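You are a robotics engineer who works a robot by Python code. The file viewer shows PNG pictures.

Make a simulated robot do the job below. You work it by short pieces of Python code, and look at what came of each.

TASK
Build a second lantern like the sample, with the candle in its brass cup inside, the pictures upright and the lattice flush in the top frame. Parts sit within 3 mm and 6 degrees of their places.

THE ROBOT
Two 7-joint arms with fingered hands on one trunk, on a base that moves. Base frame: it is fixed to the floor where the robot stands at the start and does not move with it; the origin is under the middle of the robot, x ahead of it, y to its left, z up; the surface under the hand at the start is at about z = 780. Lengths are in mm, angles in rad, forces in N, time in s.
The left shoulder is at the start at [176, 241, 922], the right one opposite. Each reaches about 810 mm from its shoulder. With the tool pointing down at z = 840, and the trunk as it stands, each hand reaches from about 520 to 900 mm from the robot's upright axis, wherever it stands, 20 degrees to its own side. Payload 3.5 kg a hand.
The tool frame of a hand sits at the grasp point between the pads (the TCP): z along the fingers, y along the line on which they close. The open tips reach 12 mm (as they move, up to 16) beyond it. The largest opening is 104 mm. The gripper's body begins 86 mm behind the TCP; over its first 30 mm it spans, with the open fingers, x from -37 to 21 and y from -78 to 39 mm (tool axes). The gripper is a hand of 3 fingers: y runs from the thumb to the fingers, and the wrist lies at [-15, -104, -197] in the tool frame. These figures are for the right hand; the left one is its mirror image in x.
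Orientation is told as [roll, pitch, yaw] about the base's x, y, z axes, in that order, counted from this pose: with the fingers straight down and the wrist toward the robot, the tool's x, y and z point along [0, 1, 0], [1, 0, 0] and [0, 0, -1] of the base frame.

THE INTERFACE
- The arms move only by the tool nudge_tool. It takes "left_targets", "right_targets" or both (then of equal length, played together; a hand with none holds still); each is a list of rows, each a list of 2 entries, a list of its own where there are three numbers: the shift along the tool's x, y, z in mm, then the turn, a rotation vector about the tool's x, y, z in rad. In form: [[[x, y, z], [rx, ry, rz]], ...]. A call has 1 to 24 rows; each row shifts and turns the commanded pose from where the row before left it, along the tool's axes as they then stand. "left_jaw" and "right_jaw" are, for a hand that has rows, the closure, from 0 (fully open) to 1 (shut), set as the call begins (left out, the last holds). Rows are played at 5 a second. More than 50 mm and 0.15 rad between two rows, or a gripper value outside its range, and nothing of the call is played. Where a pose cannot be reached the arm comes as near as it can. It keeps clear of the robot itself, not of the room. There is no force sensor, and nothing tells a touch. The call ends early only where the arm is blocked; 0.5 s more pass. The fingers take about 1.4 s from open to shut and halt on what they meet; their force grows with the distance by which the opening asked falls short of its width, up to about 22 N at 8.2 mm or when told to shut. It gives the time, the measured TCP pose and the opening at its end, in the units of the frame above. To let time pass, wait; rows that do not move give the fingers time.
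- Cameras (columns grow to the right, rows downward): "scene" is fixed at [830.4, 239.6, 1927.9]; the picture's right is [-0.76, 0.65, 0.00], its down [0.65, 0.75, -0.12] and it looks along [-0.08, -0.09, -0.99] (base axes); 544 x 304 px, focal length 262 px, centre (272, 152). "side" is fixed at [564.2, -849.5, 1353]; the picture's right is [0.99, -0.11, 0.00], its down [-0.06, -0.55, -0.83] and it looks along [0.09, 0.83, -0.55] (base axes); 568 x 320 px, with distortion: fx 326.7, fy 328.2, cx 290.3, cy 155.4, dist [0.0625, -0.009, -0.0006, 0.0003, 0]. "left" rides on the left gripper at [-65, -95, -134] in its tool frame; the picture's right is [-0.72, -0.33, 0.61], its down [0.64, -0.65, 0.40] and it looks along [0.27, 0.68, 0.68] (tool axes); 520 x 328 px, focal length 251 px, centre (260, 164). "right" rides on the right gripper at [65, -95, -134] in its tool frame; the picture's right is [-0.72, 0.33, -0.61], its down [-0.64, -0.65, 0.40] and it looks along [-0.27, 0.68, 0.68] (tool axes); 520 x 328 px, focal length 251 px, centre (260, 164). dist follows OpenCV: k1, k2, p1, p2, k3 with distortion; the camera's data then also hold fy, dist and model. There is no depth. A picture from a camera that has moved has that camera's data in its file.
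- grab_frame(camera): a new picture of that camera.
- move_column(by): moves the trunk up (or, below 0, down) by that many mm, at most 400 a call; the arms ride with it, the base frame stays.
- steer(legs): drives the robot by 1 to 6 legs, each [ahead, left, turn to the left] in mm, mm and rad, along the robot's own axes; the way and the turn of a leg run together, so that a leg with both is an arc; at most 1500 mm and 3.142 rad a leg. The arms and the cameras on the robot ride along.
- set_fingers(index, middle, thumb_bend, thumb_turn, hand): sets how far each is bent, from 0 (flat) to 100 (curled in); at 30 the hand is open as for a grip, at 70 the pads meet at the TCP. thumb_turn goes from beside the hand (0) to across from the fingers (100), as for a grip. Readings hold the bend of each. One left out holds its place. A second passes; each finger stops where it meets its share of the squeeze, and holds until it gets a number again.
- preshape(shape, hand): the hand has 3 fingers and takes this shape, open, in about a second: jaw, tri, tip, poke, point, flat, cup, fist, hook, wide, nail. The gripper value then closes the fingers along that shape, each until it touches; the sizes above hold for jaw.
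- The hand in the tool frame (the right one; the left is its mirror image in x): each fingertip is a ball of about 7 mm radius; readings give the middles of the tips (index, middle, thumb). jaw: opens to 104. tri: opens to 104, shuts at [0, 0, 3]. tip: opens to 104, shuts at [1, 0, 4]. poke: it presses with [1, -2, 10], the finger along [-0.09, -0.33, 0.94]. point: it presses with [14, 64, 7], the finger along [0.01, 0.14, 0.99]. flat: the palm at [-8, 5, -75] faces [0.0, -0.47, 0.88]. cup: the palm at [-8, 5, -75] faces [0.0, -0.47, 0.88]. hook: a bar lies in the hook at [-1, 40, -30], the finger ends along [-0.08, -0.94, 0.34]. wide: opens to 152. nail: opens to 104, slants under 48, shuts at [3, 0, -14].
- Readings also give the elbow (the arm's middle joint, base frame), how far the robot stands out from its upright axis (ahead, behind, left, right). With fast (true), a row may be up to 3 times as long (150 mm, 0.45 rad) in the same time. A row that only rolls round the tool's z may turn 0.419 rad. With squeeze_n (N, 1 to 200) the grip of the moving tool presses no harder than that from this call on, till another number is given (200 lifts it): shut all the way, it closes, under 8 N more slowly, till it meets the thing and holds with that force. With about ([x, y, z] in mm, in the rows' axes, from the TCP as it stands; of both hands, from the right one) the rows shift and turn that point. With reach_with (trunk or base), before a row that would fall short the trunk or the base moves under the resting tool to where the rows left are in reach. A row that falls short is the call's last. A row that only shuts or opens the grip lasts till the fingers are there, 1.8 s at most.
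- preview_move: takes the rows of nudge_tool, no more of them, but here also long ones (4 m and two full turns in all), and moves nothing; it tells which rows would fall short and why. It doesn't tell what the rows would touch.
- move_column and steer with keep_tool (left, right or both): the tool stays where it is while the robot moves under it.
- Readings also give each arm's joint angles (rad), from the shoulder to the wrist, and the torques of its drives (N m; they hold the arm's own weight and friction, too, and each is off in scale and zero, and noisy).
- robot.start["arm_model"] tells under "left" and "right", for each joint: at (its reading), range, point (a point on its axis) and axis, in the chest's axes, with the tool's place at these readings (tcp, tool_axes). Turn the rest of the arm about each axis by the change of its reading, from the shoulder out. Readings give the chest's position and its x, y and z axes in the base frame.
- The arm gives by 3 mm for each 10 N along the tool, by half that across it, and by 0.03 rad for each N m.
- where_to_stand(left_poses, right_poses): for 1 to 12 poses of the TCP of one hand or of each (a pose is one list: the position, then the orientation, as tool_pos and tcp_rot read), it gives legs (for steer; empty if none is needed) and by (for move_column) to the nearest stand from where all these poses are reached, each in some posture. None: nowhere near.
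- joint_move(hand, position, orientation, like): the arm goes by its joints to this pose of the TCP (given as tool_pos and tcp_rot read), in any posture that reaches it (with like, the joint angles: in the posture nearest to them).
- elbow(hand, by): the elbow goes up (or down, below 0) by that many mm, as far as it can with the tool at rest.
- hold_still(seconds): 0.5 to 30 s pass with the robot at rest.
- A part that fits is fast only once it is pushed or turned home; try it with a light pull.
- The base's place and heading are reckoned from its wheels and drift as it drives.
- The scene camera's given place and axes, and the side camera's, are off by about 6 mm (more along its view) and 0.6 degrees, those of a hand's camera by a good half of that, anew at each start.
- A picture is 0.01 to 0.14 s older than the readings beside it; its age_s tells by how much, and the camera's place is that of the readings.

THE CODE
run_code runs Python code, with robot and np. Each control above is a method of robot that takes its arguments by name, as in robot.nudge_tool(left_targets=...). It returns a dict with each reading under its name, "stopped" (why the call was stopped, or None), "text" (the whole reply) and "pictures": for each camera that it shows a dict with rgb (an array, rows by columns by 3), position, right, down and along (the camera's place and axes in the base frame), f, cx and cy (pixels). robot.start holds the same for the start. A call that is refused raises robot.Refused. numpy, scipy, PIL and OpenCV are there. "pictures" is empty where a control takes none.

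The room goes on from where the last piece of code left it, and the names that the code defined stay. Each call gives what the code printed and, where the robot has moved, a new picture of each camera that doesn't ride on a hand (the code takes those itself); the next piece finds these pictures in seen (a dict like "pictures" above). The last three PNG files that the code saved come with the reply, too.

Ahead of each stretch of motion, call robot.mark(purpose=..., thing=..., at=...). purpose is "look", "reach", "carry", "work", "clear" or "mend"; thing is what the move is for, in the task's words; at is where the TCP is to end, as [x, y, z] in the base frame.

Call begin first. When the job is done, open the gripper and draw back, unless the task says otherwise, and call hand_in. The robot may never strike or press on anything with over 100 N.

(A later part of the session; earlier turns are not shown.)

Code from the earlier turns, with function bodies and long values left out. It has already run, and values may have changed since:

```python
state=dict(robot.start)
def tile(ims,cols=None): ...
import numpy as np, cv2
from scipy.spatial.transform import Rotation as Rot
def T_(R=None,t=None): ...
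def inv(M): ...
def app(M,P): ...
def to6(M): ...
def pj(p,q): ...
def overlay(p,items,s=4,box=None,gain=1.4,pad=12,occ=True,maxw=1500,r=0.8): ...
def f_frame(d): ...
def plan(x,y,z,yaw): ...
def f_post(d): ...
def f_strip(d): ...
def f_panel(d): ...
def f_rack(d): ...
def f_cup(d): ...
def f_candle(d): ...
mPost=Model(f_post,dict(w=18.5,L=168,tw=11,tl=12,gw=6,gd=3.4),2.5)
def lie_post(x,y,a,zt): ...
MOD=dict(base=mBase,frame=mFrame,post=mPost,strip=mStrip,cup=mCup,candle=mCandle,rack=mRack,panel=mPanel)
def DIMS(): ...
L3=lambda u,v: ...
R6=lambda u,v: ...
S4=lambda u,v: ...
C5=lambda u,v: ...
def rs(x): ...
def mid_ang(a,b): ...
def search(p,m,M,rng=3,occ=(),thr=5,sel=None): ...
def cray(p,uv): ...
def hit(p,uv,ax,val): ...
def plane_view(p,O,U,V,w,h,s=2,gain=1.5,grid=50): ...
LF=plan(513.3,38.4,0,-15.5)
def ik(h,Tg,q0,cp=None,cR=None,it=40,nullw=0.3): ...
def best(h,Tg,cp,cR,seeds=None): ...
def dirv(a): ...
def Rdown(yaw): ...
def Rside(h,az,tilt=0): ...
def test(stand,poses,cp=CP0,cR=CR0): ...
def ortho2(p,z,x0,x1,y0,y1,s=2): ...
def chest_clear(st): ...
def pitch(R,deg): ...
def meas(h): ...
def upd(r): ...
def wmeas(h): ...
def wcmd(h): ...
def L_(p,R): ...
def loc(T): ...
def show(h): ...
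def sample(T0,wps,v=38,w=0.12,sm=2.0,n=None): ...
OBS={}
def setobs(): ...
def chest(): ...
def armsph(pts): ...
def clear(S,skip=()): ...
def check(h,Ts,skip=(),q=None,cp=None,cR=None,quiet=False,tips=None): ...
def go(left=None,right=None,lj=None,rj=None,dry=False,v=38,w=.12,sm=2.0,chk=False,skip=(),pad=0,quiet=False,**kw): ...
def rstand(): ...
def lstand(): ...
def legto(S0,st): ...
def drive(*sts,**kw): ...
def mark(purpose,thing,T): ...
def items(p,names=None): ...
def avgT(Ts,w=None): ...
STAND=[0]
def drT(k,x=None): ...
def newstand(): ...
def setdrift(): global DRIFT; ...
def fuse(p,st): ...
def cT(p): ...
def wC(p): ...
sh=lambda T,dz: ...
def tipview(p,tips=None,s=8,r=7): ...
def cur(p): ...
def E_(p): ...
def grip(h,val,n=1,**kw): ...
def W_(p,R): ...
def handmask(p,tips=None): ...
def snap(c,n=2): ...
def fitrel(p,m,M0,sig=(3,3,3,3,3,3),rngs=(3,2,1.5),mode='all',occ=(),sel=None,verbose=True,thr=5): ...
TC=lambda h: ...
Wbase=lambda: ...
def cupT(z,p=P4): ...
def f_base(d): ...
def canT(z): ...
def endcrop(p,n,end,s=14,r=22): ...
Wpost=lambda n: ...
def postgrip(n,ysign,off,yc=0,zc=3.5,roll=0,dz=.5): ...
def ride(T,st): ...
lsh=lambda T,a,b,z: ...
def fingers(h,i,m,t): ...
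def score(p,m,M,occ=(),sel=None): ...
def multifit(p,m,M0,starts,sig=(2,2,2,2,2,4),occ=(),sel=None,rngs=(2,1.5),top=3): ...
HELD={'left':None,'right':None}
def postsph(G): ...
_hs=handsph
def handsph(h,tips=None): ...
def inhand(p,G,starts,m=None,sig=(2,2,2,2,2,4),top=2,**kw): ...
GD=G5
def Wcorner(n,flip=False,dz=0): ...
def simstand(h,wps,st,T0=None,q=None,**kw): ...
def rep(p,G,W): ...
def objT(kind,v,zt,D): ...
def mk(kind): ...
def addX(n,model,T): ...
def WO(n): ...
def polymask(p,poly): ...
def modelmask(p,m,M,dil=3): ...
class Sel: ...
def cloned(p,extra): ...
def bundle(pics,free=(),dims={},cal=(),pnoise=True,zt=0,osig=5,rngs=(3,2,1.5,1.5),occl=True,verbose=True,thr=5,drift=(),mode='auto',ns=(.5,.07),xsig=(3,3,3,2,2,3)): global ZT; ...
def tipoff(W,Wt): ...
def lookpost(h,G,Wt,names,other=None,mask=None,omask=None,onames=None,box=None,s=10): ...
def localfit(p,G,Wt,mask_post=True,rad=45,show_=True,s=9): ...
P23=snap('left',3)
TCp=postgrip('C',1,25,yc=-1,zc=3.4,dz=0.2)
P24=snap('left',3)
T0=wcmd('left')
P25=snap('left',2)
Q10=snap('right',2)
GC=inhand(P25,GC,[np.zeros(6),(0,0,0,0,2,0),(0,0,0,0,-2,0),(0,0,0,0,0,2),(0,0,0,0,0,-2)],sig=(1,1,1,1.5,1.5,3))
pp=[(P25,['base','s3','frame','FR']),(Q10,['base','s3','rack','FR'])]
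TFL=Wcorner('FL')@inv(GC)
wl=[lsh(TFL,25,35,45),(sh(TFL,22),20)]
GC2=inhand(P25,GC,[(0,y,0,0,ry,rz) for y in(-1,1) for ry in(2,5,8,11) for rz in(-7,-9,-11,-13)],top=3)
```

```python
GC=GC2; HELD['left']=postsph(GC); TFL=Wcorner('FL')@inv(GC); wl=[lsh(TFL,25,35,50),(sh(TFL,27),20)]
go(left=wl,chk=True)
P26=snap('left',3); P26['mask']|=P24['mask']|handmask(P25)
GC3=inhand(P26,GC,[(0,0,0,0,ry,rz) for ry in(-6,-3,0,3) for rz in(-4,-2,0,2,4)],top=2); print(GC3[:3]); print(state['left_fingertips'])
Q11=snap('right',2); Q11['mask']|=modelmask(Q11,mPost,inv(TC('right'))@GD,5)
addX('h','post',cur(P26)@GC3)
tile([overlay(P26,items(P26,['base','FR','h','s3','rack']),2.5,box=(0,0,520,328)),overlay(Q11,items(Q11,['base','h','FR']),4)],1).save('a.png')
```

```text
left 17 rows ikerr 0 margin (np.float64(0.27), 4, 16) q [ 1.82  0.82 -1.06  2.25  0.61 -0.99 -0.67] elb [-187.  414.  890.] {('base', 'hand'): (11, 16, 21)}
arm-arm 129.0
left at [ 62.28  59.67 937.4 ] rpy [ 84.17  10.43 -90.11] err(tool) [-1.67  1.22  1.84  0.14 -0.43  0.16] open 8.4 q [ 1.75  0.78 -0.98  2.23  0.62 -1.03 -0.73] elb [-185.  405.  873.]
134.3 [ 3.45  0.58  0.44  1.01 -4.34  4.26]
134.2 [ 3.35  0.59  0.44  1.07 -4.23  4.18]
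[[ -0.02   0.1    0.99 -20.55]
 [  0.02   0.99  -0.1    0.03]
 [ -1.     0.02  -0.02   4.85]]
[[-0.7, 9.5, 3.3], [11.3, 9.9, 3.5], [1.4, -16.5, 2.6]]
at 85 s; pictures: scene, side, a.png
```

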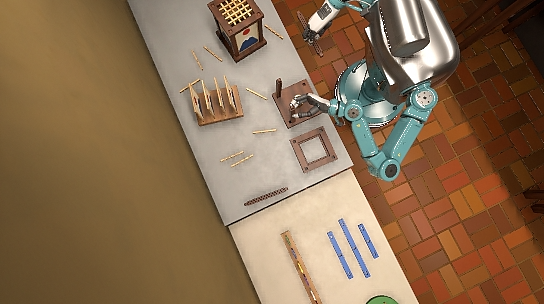

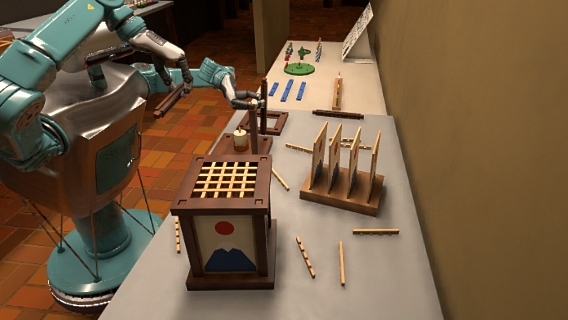

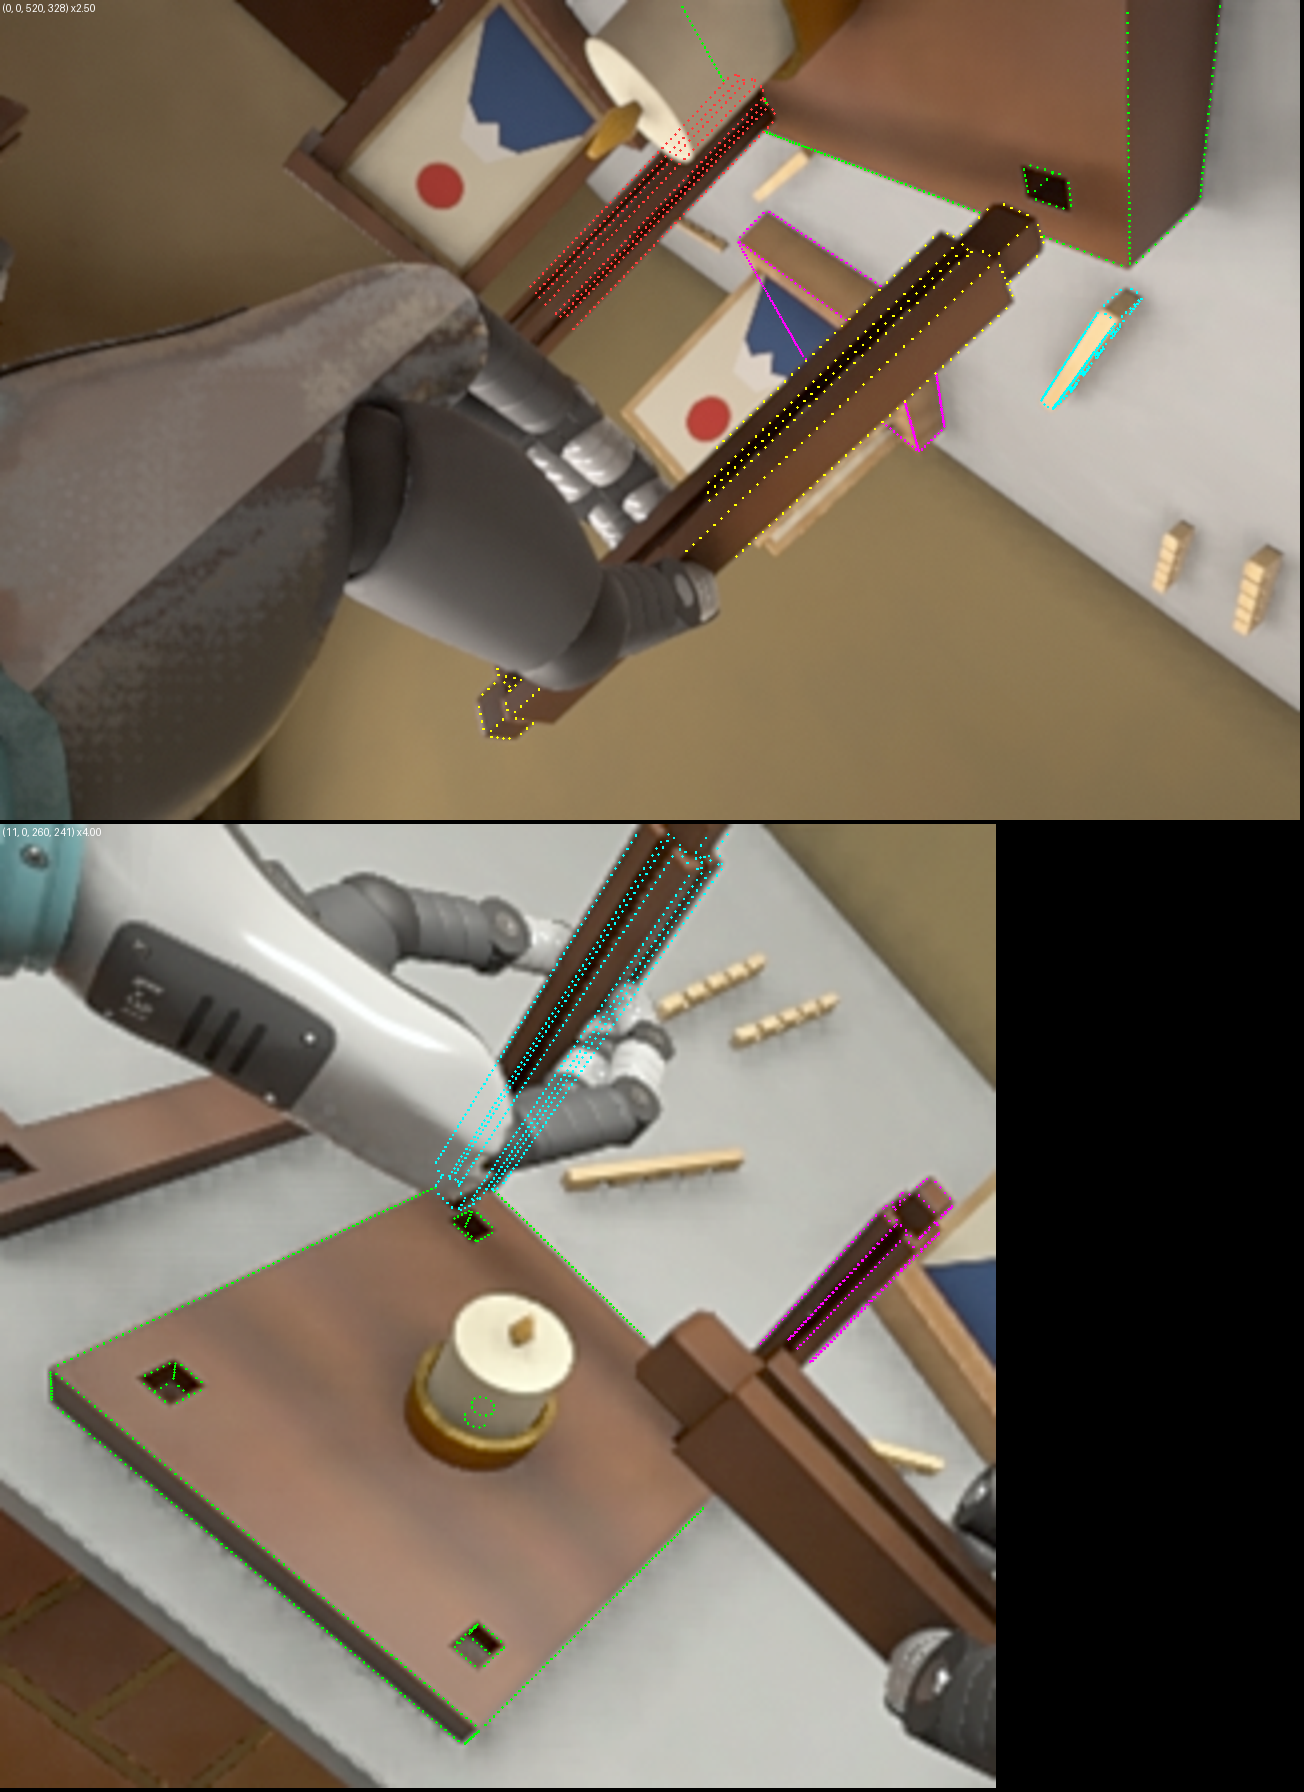

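```python
Q11['mask']|=polymask(Q11,np.array([[0,0],[560,0],[560,130],[510,240],[540,260],[640,130],[690,200],[660,320],[480,360],[440,370],[0,170]])/4+[11,0])
P26['mask']|=polymask(P26,np.array([[570,30],[640,0],[830,0],[800,80],[700,170],[600,160]])/2.5)
pp=[(P26,['base','FR','h','s3','s1','s2']),(Q11,['base','h','FR','s3'])]
bundle(pp,free=['h'],drift=[STAND[0]],xsig=(2,2,2,1.5,1.5,2),verbose=2,rngs=(2,1.5,1.5))
GC=inv(cur(P26))@WO('h'); rep(P26,GC,Wcorner('FL')); print(GC[:3]); HELD['left']=postsph(GC)
TFL=Wcorner('FL')@inv(GC)
go(left=[(E_(P26)@sh(TFL,17),6)],sm=1,chk=True)
M26=P26['mask'].copy()
P27,G=lookpost('left',GC,Wcorner('FL'),['base','s3','s1','s2'],'right',P24['mask'],Q11['mask'],['base','FR']); localfit(P27,G,Wcorner('FL')); print(state['left_fingertips'])
```

```text
fit 153:0.17 242:0.18 245:0.13 185:0.14 179:0.15 178:0.17 460:0.08 263:0.25 243:0.16 187:0.11
h [ 0.32 -0.08 -0.42  0.19  0.2  -0.31]±[0.15 0.11 0.15]; ('dr', 5) [0.38 2.13 0.61]; ('n', 0) [ 0.47 -0.34 -0.06 -0.03 -0.05 -0.06]; ('n', 1) [ 0.09  0.05 -0.09  0.03  0.04 -0.04]
tip off (a,b,z) [-7.27  7.09 29.09] rot [4.24 4.34 1.32]
[[ -0.02   0.11   0.99 -20.59]
 [  0.01   0.99  -0.11  -0.24]
 [ -1.     0.01  -0.02   4.41]]
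left 4 rows ikerr 0 margin (np.float64(0.23), 4, 3) q [ 1.62  0.83 -0.96  2.28  0.45 -0.9  -0.68] elb [-200.  417.  848.] {('base', 'hand'): (2, 3, 21), ('table', 'hand'): (25, 3, 21), ('table', 'arm'): (50, 3, 0)}
arm-arm 131.0
left at [ 59.45  61.55 926.3 ] rpy [ 88.87   6.42 -90.8 ] err(tool) [-1.51  0.6   0.57  0.16 -0.14  0.36] open 7.5 q [ 1.62  0.82 -0.96  2.28  0.45 -0.9  -0.68] elb [-199.  414.  844.]
fit 171:0.33 184:0.10 44:0.09 179:0.26 94:0.72 436:0.09 242:0.16 205:0.65
h [-0.84  0.3  -0.05  0.05 -0.47  0.22]±[0.24 0.17 0.3 ]; ('n', 0) [ 0.5  -0.51  0.7   0.   -0.08 -0.01]; ('n', 1) [-0.11 -0.08 -0.09  0.03  0.04 -0.06]
tip off (a,b,z) [-0.23  1.09 17.47] rot [0.31 0.25 0.11]
slip [ 0.37 -0.45  0.58  0.22 -0.53 -0.02]
local tip off [ 1.12  0.01 16.56]  global [-0.23  1.09 17.47] post shift [ 0.13  0.14 -0.18  0.14 -0.11  0.01]
[[-8.4, 9.6, 4.5], [11.6, 12.4, 6.0], [2.1, -15.2, 2.9]]
at 87 s; pictures: scene, side, a.png
```

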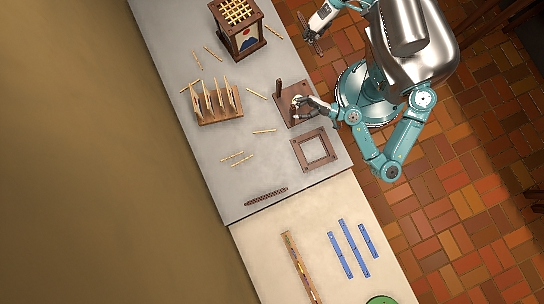

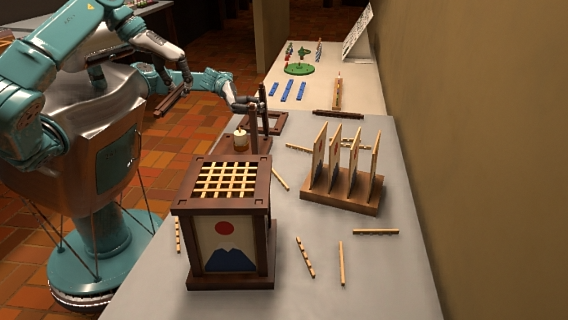

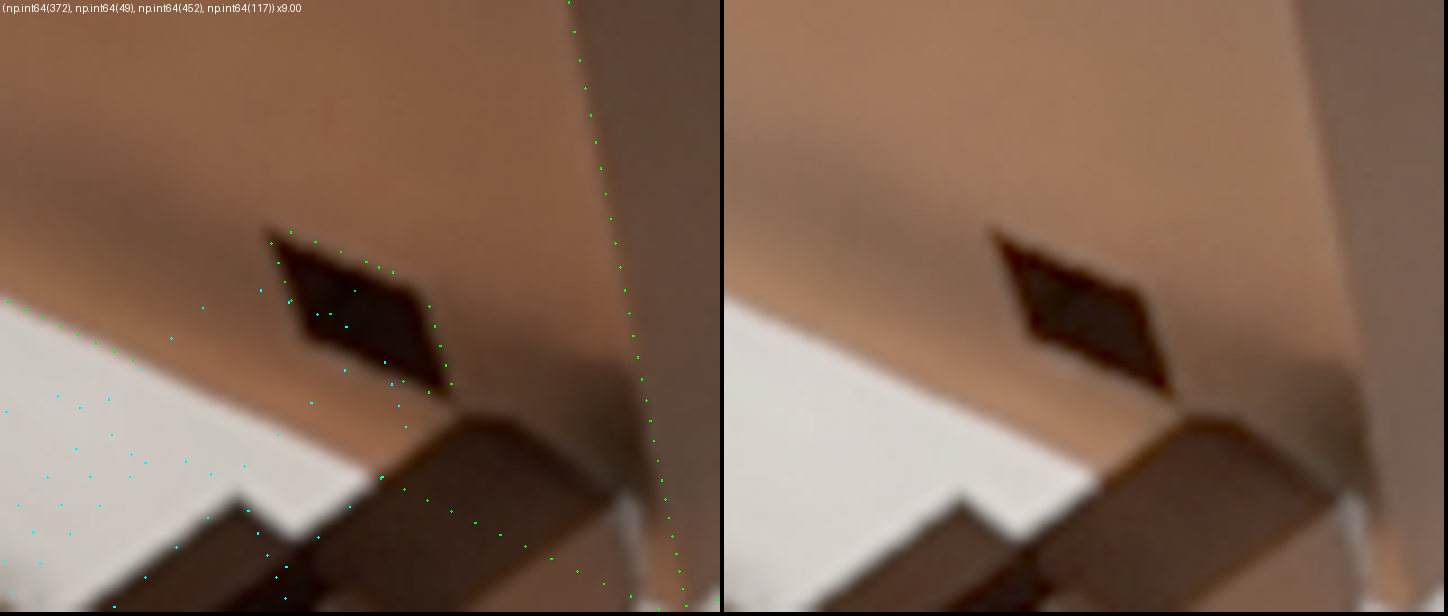

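```python
wide=[(0,0,0,0,ry,rz) for ry in(-9,-6,-3,0,3,6) for rz in(-6,-3,0,3,6,9,12)]
G1=inhand(P27,GC,wide); rep(P27,G1,Wcorner('FL'))
r=upd(robot.hold_still(seconds=0.5)); print(r['left_fingertips'],r['left_bend'],r['left_opening'])
P28=snap('left',2); P28['mask']|=P24['mask']
tile([overlay(P27,[(mPost,inv(TC('left'))@G1)],2.8,box=(170,60,450,320)),overlay(P28,[(mPost,inv(TC('left'))@G1)],2.8,box=(170,60,450,320))]).save('a.png')
```

```text
129.4 [-0.29  1.02  0.82  2.23 -0.34  9.69]
127.8 [-0.29  0.9   0.61  2.07 -0.5   9.81]
tip off (a,b,z) [ 0.65 19.8  18.9 ] rot [10.05 -0.27  1.86]
[[-8.8, 10.6, 5.0], [11.6, 12.4, 6.0], [2.1, -15.2, 2.9]] [66.0, 66.0, 64.0, 100.0] 7.6
at 87 s; pictures: scene, side, a.png
```

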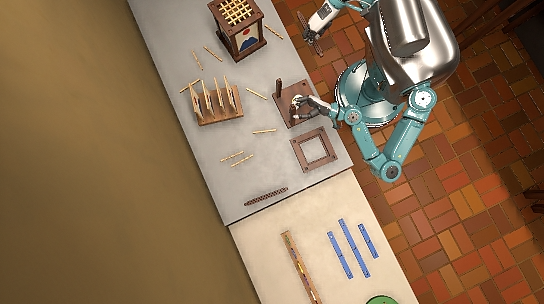

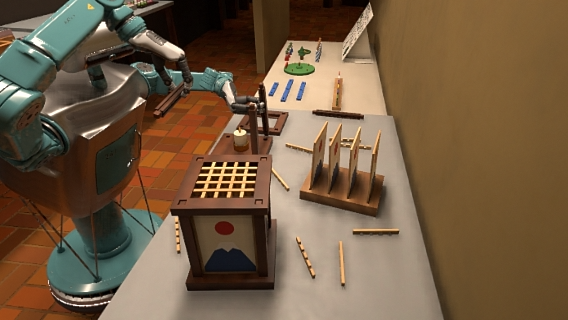

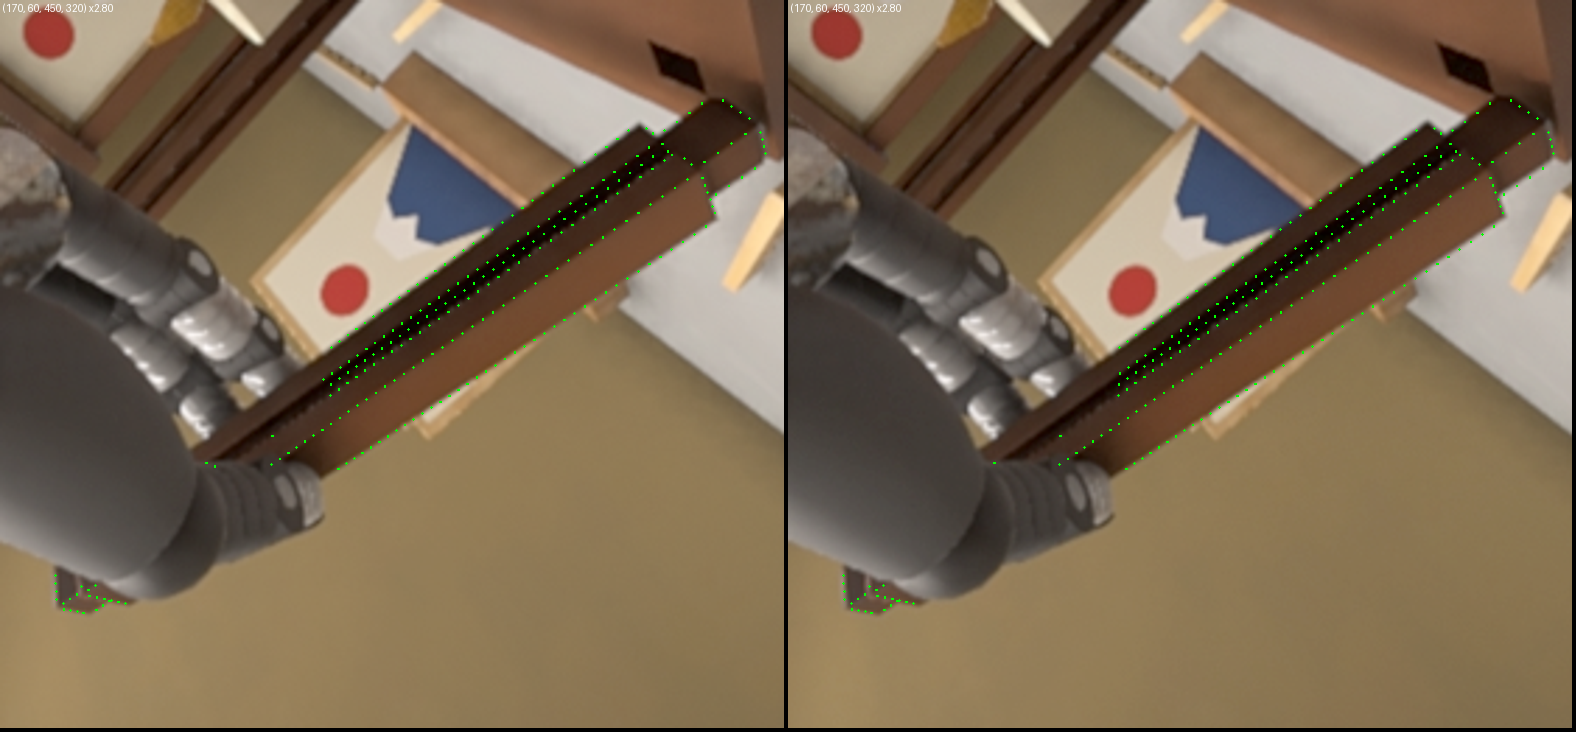

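```python
grip('left',1,squeeze_n=9)
P29=snap('left',3); P29['mask']|=P24['mask']
G1=inhand(P29,G1,[(0,0,0,0,ry,rz) for ry in(-3,0,3) for rz in(-9,-6,-3,0,3)]); 
bundle([(cloned(P29,modelmask(P29,mPost,inv(TC('left'))@G1,5)),['base','s3','s1','s2'])],verbose=2)
rep(P29,G1,Wcorner('FL'))
overlay(P29,[(mPost,inv(TC('left'))@G1)],3,box=(170,60,450,320)).save('a.png')
```

```text
left at [ 59.38  61.42 926.3 ] rpy [ 88.81   6.42 -90.92] err(tool) [-1.49  0.72  0.5   0.04 -0.18  0.36] open 9.9 q [ 1.62  0.82 -0.96  2.28  0.45 -0.9  -0.68] elb [-199.  414.  844.]
tips [ -6.4  13.1   4.8  12.3  10.4   4.   -2.9 -16.1   3.5] bend [65.0, 68.0, 63.0, 100.0]
131.1 [ -2.21  -0.01  -0.11  -1.69   2.32 -11.43]
129.8 [ -2.09  -0.03  -0.11  -1.72   2.16 -11.33]
fit 173:0.25 184:0.10 44:0.11 175:0.25
('n', 0) [ 0.47 -0.51  0.68 -0.02 -0.07 -0.01]
tip off (a,b,z) [ 4.16 -3.09 15.26] rot [-1.44 -2.1   0.35]
at 88 s; pictures: scene, side, a.png
```

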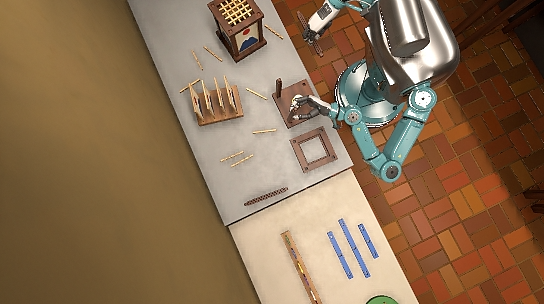

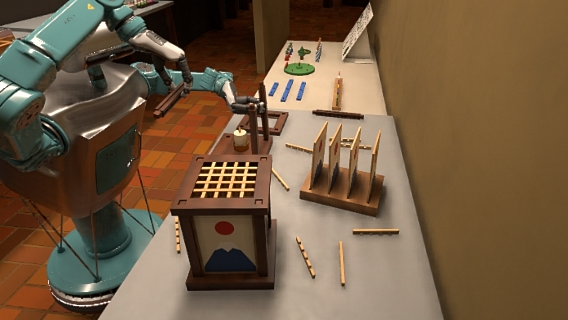

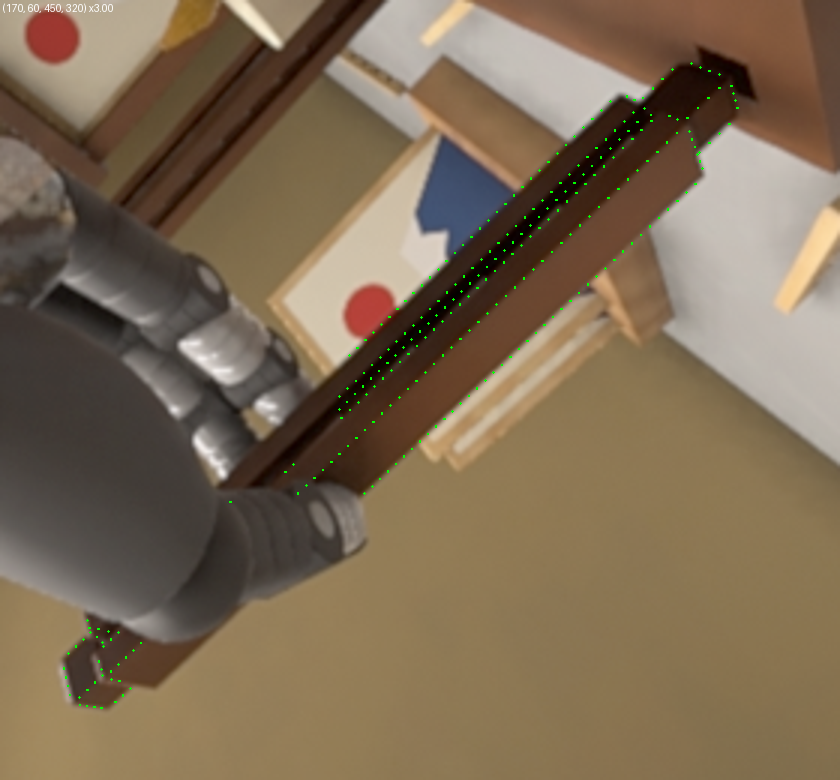

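```python
addX('cupI','cup',Wbase()); addX('candleI','candle',sh(Wbase(),10.5)); OCC=('panel','rack','sframe','base','X:cup:cupI','X:candle:candleI')
def otherhand_mask(p,h,pad=2):
    S=_hs(h); T=wmeas(h); q=app(inv(wC(p))@T,S[:,:3]); m=np.zeros(p['rgb'].shape[:2],np.uint8)
    for c_,r_ in zip(q,S[:,3]):
        if c_[2]>r_+10: u,v=pj(p,c_); cv2.circle(m,(int(u),int(v)),int(p['f']*r_/c_[2]*np.linalg.norm(c_)/c_[2]+pad),1,-1)
    return m>0
def look2(h,G,Wt,names,onames,mask=None,starts=None,use_other=True,model='post',xs=(1,1,1,.7,.7,1),s=5):
    o='right' if h=='left' else 'left'; p=snap(h,3)
    if mask is not None: p['mask']|=mask
    if starts is not None: G=inhand(p,G,starts,m=MOD[model],top=1,sig=(1,1,1,1.5,1.5,2))
    addX('h',model,cur(p)@G); pics=[(p,names+['h'])]
    if use_other:
        q=snap(o,2); q['mask']|=otherhand_mask(q,h)
        if HG.get(o) is not None: q['mask']|=modelmask(q,MOD[HG[o][0]],inv(TC(o))@HG[o][1],5)
        pics.append((q,onames+['h']))
    bundle(pics,free=['h'],xsig=xs,verbose=2,rngs=(2,1.5,1.5))
    G2=inv(cur(p))@WO('h'); rep(p,G2,Wt); print('slip',to6(G2@inv(G)),'tips',np.array(state[h+'_fingertips']).ravel())
    ims=[]
    for k,(pp_,nn) in enumerate(pics):
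        u,v=pj(pp_,app(inv(wC(pp_))@Wt,[0,0,(-85 if Wt[2,2]>0 else 85)])).astype(int); u=int(min(max(u,45),475)); v=int(min(max(v,40),288))
        ims.append(overlay(pp_,items(pp_,['h','base']),8,box=(u-45,v-40,u+45,v+40)))
    ims+=[overlay(pp_,items(pp_,['h']),3) for pp_,nn in pics]
    tile(ims,len(pics)).save('a.png')
    return p,G2
HG={'right':('post',GD),'left':None}
nL=['base','s3','s1','s2','FR']; nR=['base','FR','s3']
P30,G=look2('left',G1,Wcorner('FL'),nL,nR,P24['mask'])
```

```text
fit 163:0.15 185:0.11 44:0.12 175:0.23 290:0.19 248:0.17 418:0.08 242:0.16 170:0.13 261:0.19
h [-0.06  0.36 -0.84  0.42  0.58  0.02]±[0.13 0.09 0.15]; ('n', 0) [ 0.46 -0.43  0.45 -0.02 -0.09 -0.01]; ('n', 1) [ 0.1   0.07 -0.02  0.03  0.03 -0.04]
tip off (a,b,z) [ 5.25 -4.18 14.49] rot [-1.86 -2.68  0.37]
slip [-0.59 -0.18 -0.39  0.12  0.52 -0.36] tips [ -6.4  13.1   4.8  12.3  10.4   4.   -2.9 -16.1   3.5]
at 88 s; pictures: a.png
```

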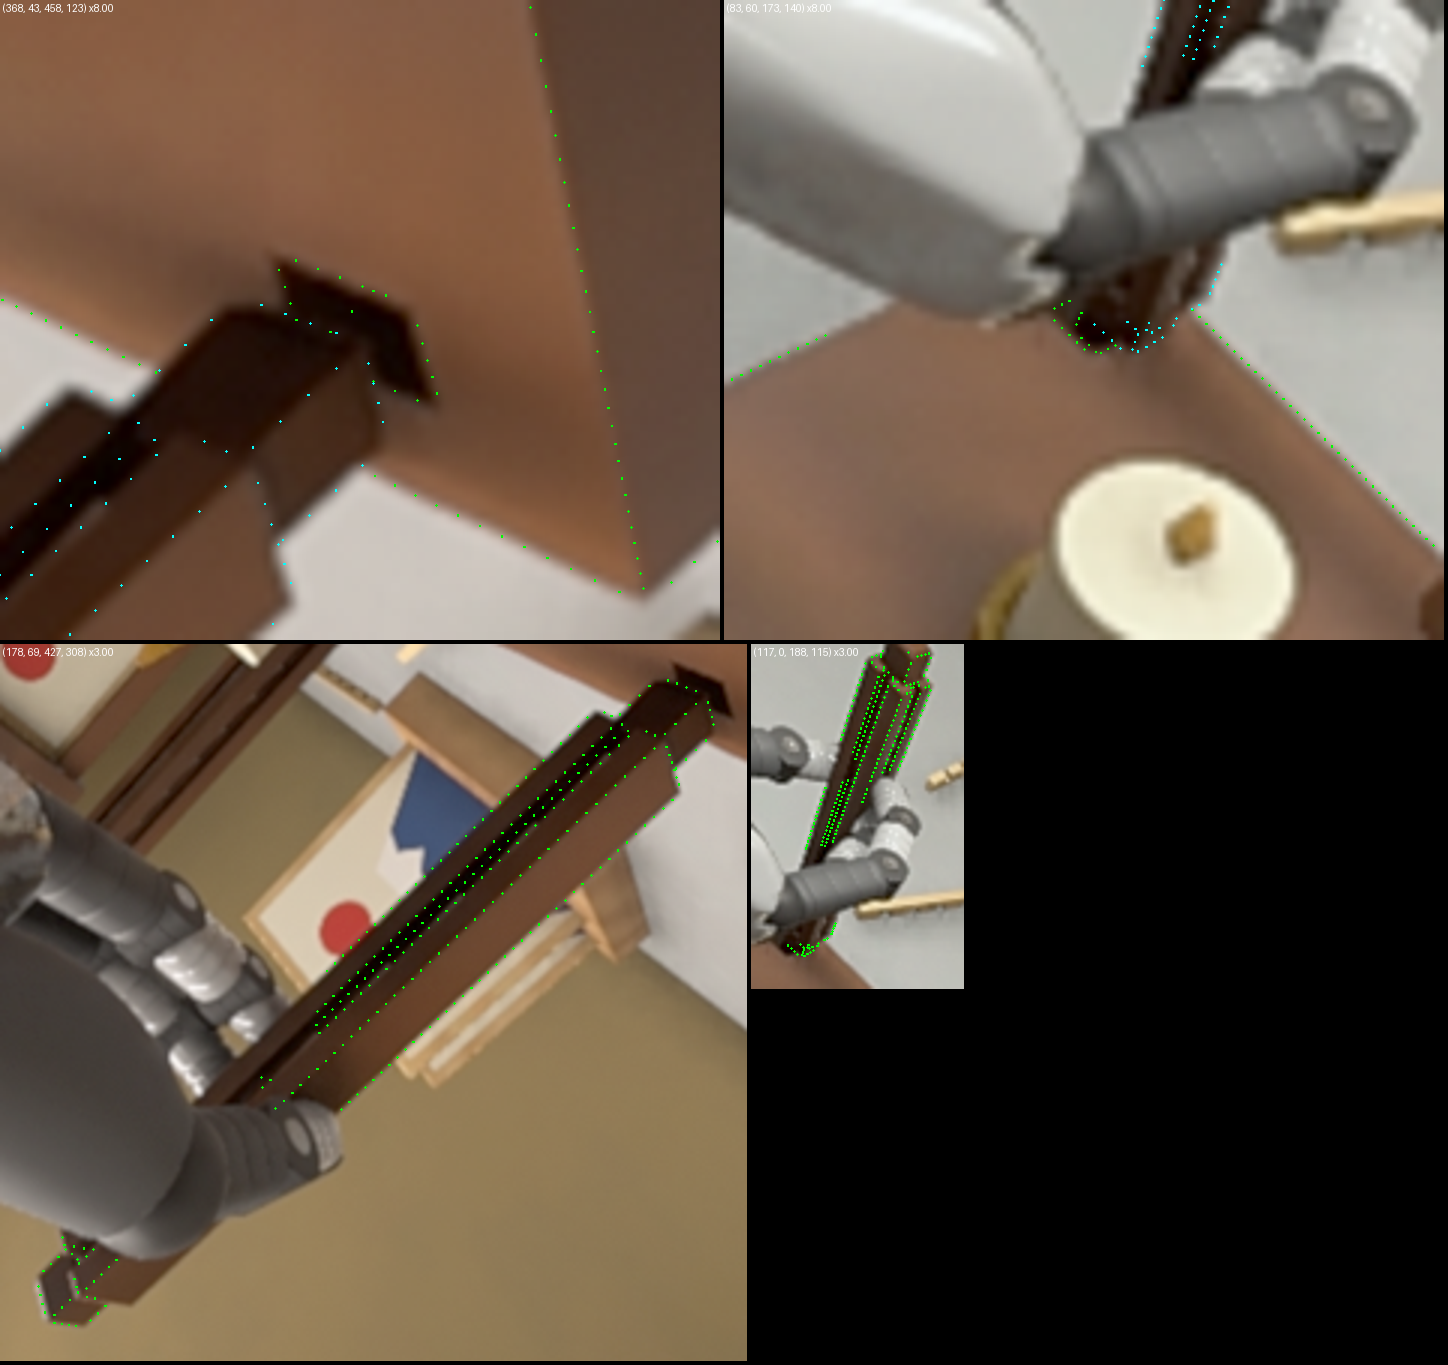

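```python
GC=G; TFL=Wcorner('FL')@inv(GC); E=E_(P30)
go(left=[(sh(wcmd('left'),1.5),3),(E@sh(TFL,16.5),4)],sm=1,quiet=True)
sm_=[(0,0,0,0,ry,rz) for ry in(-2,0,2) for rz in(-3,0,3,6,10)]
P31,G=look2('left',GC,Wcorner('FL'),nL,nR,P24['mask'],sm_)
```

```text
132.2 [ 0.58  0.07  0.52  0.14 -0.06  0.75]
fit 160:0.18 183:0.10 118:0.16 176:0.19 299:0.16 241:0.16 426:0.08 243:0.17 178:0.14 273:0.20
h [ 0.34 -0.4  -0.41  0.03 -0.02 -0.2 ]±[0.13 0.09 0.16]; ('n', 0) [ 0.55 -0.22 -0.11 -0.01 -0.06 -0.03]; ('n', 1) [ 0.11 -0.01  0.02  0.03  0.03 -0.02]
tip off (a,b,z) [-0.2   0.52 17.75] rot [0.25 0.04 0.01]
slip [-0.05 -0.29 -0.4  -0.16 -0.01  0.03] tips [ -5.2  11.6   5.1  11.2  10.5   4.1  -1.5 -15.8   3.1]
at 89 s; pictures: scene, side, a.png
```

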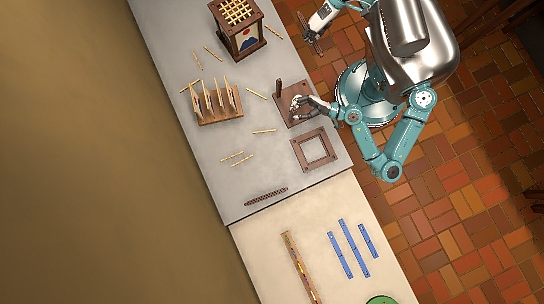

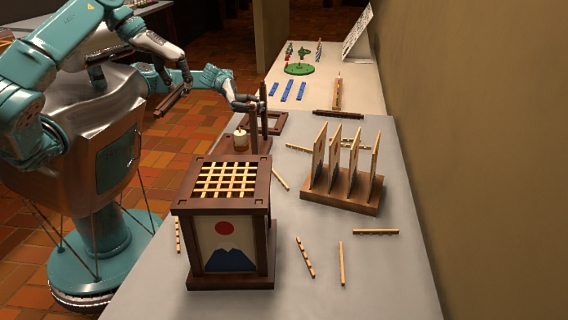

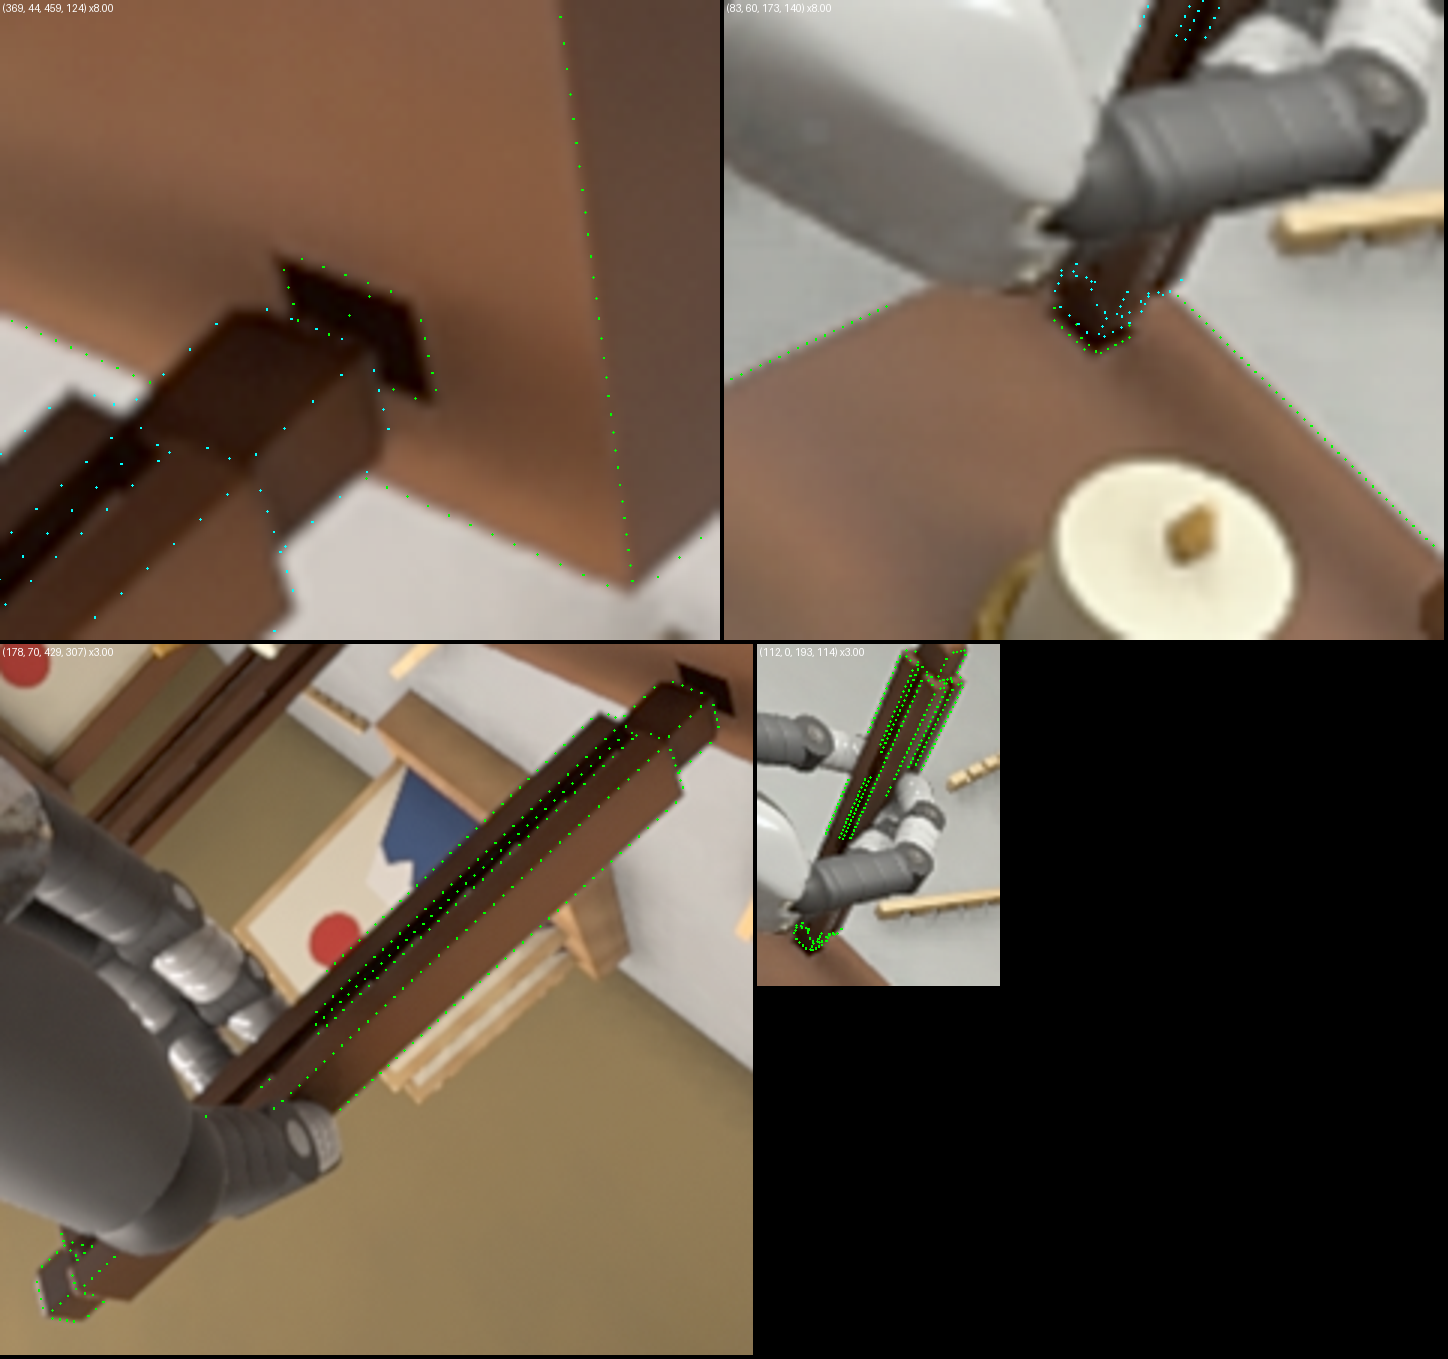

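```python
GC=G; T=wcmd('left'); go(left=[(lsh(T,.2,-.5,-1.5),1.5),(lsh(T,.2,-.5,-8),2.2)],sm=.5); print(state['left_joint torques'])
P32,G=look2('left',GC,Wcorner('FL'),nL,nR,P24['mask'],sm_)
```

```text
left at [ 60.08  60.79 919.5 ] rpy [ 86.     7.73 -91.61] err(tool) [-2.5   1.35  0.75  0.06 -0.25 -0.12] open 9.9 q [ 1.65  0.83 -0.97  2.26  0.53 -0.92 -0.7 ] elb [-197.  415.  853.]
[9.92, 1.09, 5.25, 0.38, -0.67, 0.6, -0.03]
124.3 [ 0.46 -0.1   0.39 -0.71 -0.44  0.05]
fit 159:0.18 184:0.12 177:0.25 175:0.19 263:0.17 237:0.18 409:0.08 243:0.16 168:0.13 268:0.24
h [ 0.11 -0.3  -0.1   0.3   0.38 -0.05]±[0.14 0.1  0.15]; ('n', 0) [ 0.07  0.15 -0.04 -0.04 -0.04 -0.01]; ('n', 1) [ 0.07  0.09  0.11  0.03  0.03 -0.04]
tip off (a,b,z) [-0.14  0.08  8.29] rot [ 0.04  0.31 -0.65]
slip [-0.36 -0.19 -0.3  -0.02  0.36 -0.25] tips [ -5.2  11.6   5.1  11.2  10.5   4.1  -1.2 -16.2   3.4]
at 90 s; pictures: scene, side, a.png
```

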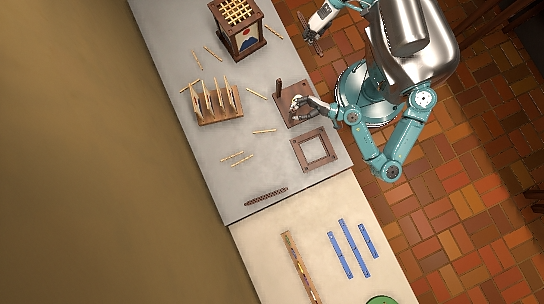

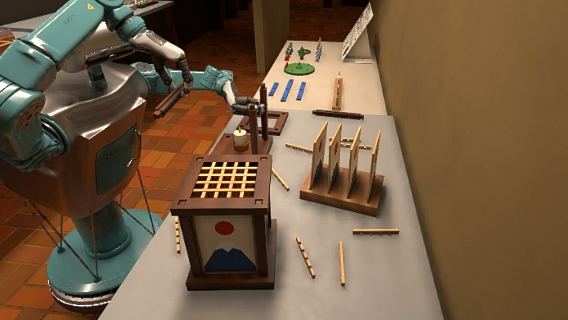

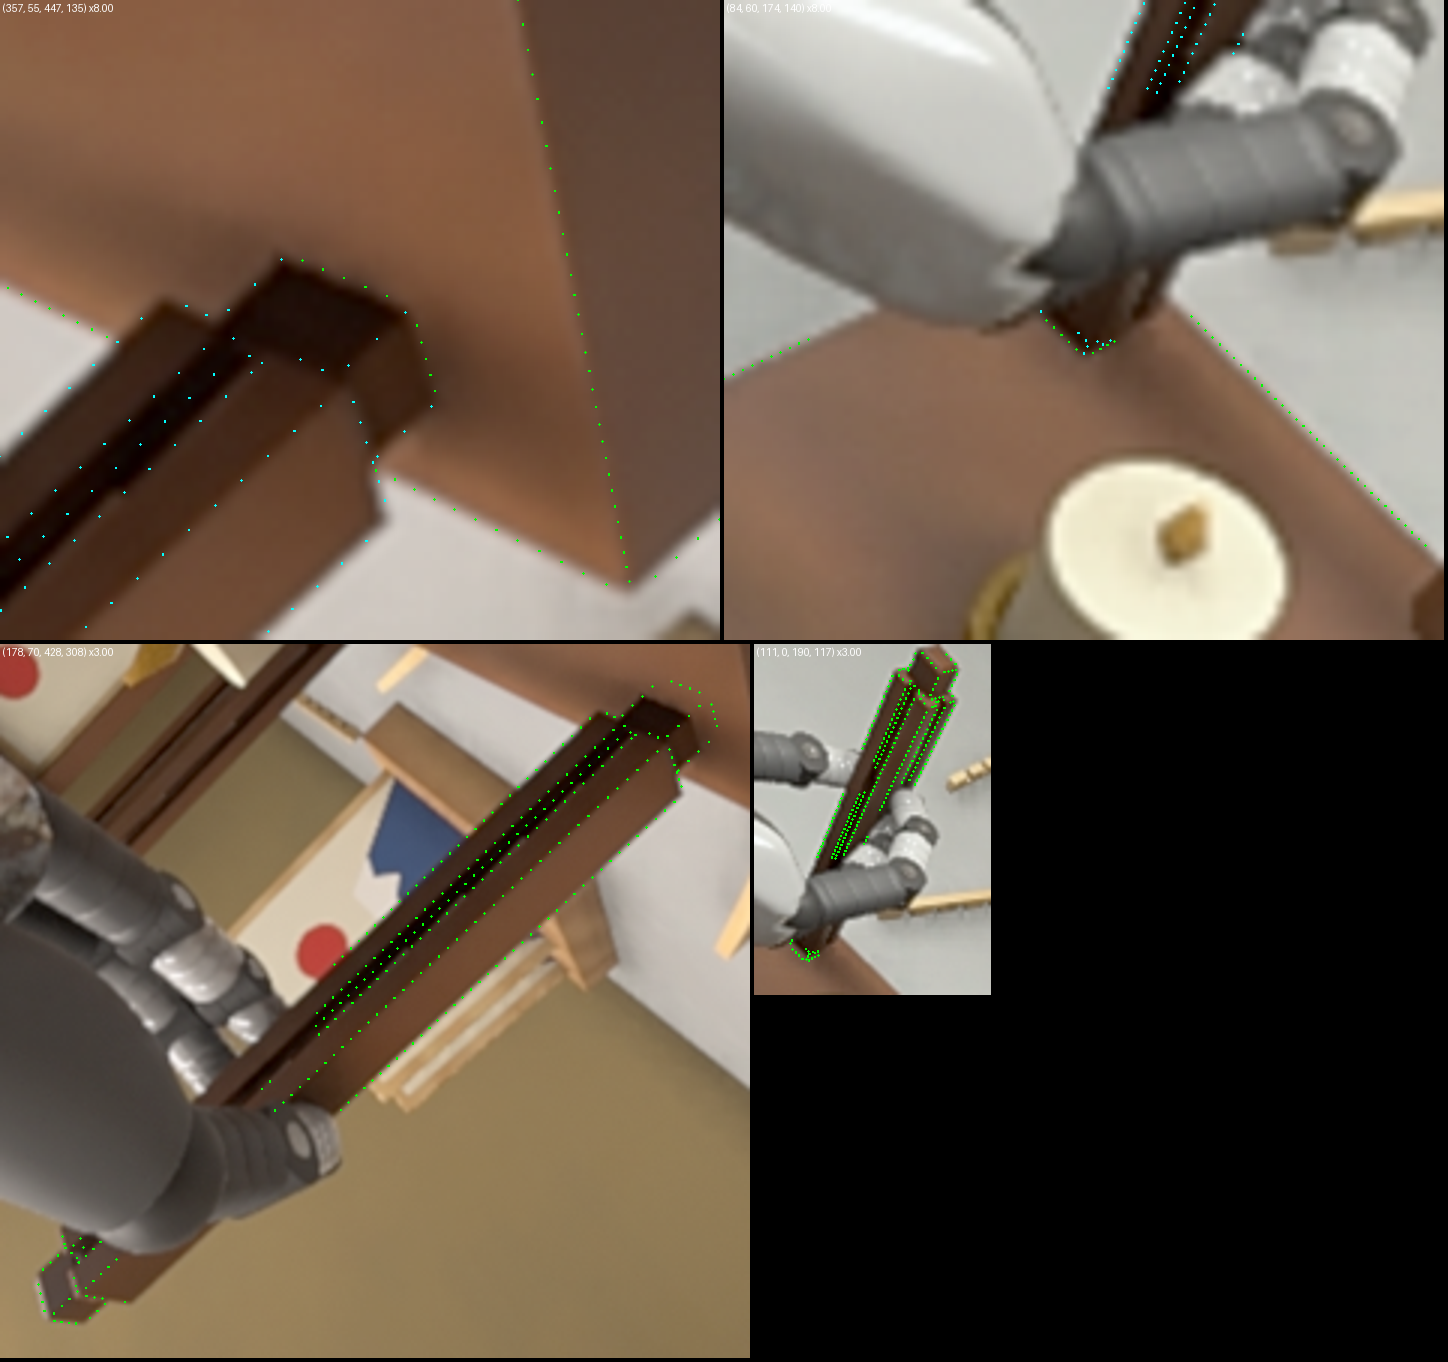

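```python
go(left=[sh(wcmd('left'),-11)],v=4,sm=1,quiet=True)
mark('clear','post',wcmd('left')@T_(None,[0,0,-35]))
grip('left',0.66); HELD['left']=None
addX('FL','post',Wcorner('FL')); OBS['FL']=(Wcorner('FL'),[9,9,98])
P33=snap('left',2); P33['mask']|=P24['mask']; bundle([(P33,nL+['FL'])],free=['FL'],xsig=(.5,.5,.5,1,1,2))
TBp=postgrip('B',1,-25,yc=-1.5,zc=3.6,dz=0.2); Gn=inv(TBp)@Wpost('B'); TNR=Wcorner('NR',True)@inv(Gn); print(loc(TBp)[:3],loc(TNR)[:3])
for st in[(-480,80,-15),(-470,100,-20),(-500,150,-20),(-480,60,-25)]: test(st,[('B','left',loc(sh(TBp,60))[:3,3],loc(TBp)[:3,:3])])
T0=wcmd('left'); Tr=T0@T_(None,[0,0,-32])
S4=(-480,110,-20); Tw=ride(sh(TBp,45),S4); print(loc(Tw)[:3,3])
wl=[(Tr,20),lsh(Tr,10,70,10),sh(Tw,20),Tw]
qq=check('left',sample(T0,wl))[0]
for st in[(-660,-30,0),(-700,-60,0),(-700,0,-10),(-740,0,-5)]:
    D=LF@plan(st[0],st[1],0,st[2])@inv(LF@plan(S4[0],S4[1],0,S4[2])); T1=D@lsh(TBp,-20,0,90); print(st,loc(T1)[:3,3]); HELD['left']=postsph(Gn)
    simstand('left',[L_([-90,120,960],Rot.from_matrix([loc(TNR)[:3,:3],loc(T1)[:3,:3]]).mean([3,1]).as_matrix()),lsh(TNR,-15,25,40),sh(TNR,22)],st,T1,qq); HELD['left']=None
```

```text
left at [ 61.04  62.53 908.7 ] rpy [ 86.     7.73 -91.43] err(tool) [-2.48 -0.42  1.65  0.23 -0.27 -0.13] open 35.3 q [ 1.62  0.83 -0.98  2.27  0.49 -0.91 -0.7 ] elb [-199.  420.  845.]
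tips [ -6.5  23.7   4.5  10.9  25.1   3.9  -0.3 -25.8   2.6] bend [57.0, 56.0, 57.0, 100.0]
fit 155:0.26 181:0.13 174:0.21 171:0.21 222:0.21 222:0.18
FL [-0.16  0.14  0.23 -0.08 -0.09 -0.16]±[0.22 0.17 0.26]
[[  1.    -0.07   0.   270.14]
 [ -0.07  -1.     0.   313.04]
 [  0.     0.    -1.   793.44]] [[ -0.     1.     0.   -61.78]
 [ -0.     0.    -1.   -60.84]
 [ -1.     0.     0.   913.52]]
stand (-480, 80, -15)
  B          left  err     0 marg 0.21 j6 [ 2.3   0.76 -1.64  0.52  2.22 -1.8  -1.48] elb [ 22. 389. 986.]
stand (-470, 100, -20)
  B          left  err     0 marg 0.25 j6 [ 2.28  1.02 -1.5   0.85  2.13 -1.75 -1.31] elb [ 26. 433. 970.]
stand (-500, 150, -20)
  B          left  err     0 marg 0.28 j6 [ 2.29  0.82 -1.57  0.63  2.18 -1.73 -1.35] elb [ 22. 430. 981.]
stand (-480, 60, -25)
  B          left  err     0 marg 0.22 j6 [-0.55  2.07  0.99  0.64  2.44 -1.79 -1.58] elb [ 22. 372. 998.]
[ 44.61 403.8  838.44]
left 19 rows ikerr 0 margin (np.float64(0.13), 4, 2) q [ 2.09  0.99 -1.15  0.84  1.93 -1.81 -1.28] elb [-220.  449.  943.] {('candle', 'hand'): (18, 0, 10), ('FL', 'hand'): (7, 0, 20)}
(-660, -30, 0) [-43.33 410.52 883.44]
left 21 rows ikerr 0 margin (np.float64(0.14), 6, 0) q [ 2.56  0.67 -2.19  2.17  2.58  0.59  0.87] elb [-254.  377. 1034.] {('base', 'hand'): (6, 20, 29), ('table', 'hand'): (29, 20, 29)}
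(-700, -60, 0) [-83.33 380.52 883.44]
left 21 rows ikerr 0 margin (np.float64(0.14), 6, 0) q [ 2.49  0.75 -2.15  2.03  2.36  0.42  1.03] elb [-299.  365. 1013.] {('base', 'hand'): (6, 20, 29), ('table', 'hand'): (29, 20, 29)}
(-700, 0, -10) [-16.21 326.74 883.44]
left 21 rows ikerr 0 margin (np.float64(0.14), 6, 0) q [ 1.7   0.95 -1.18  2.17  0.33 -0.47  2.68] elb [-253.  397.  866.] {('base', 'hand'): (6, 20, 29), ('table', 'hand'): (29, 20, 29)}
(-740, 0, -5) [-87.29 385.09 883.44]
left 21 rows ikerr 0 margin (np.float64(0.14), 6, 0) q [ 2.47  0.67 -2.13  1.91  2.46  0.44  0.97] elb [-291.  369. 1013.] {('base', 'hand'): (6, 20, 29), ('table', 'hand'): (29, 20, 29)}
at 93 s; pictures: scene, side
```

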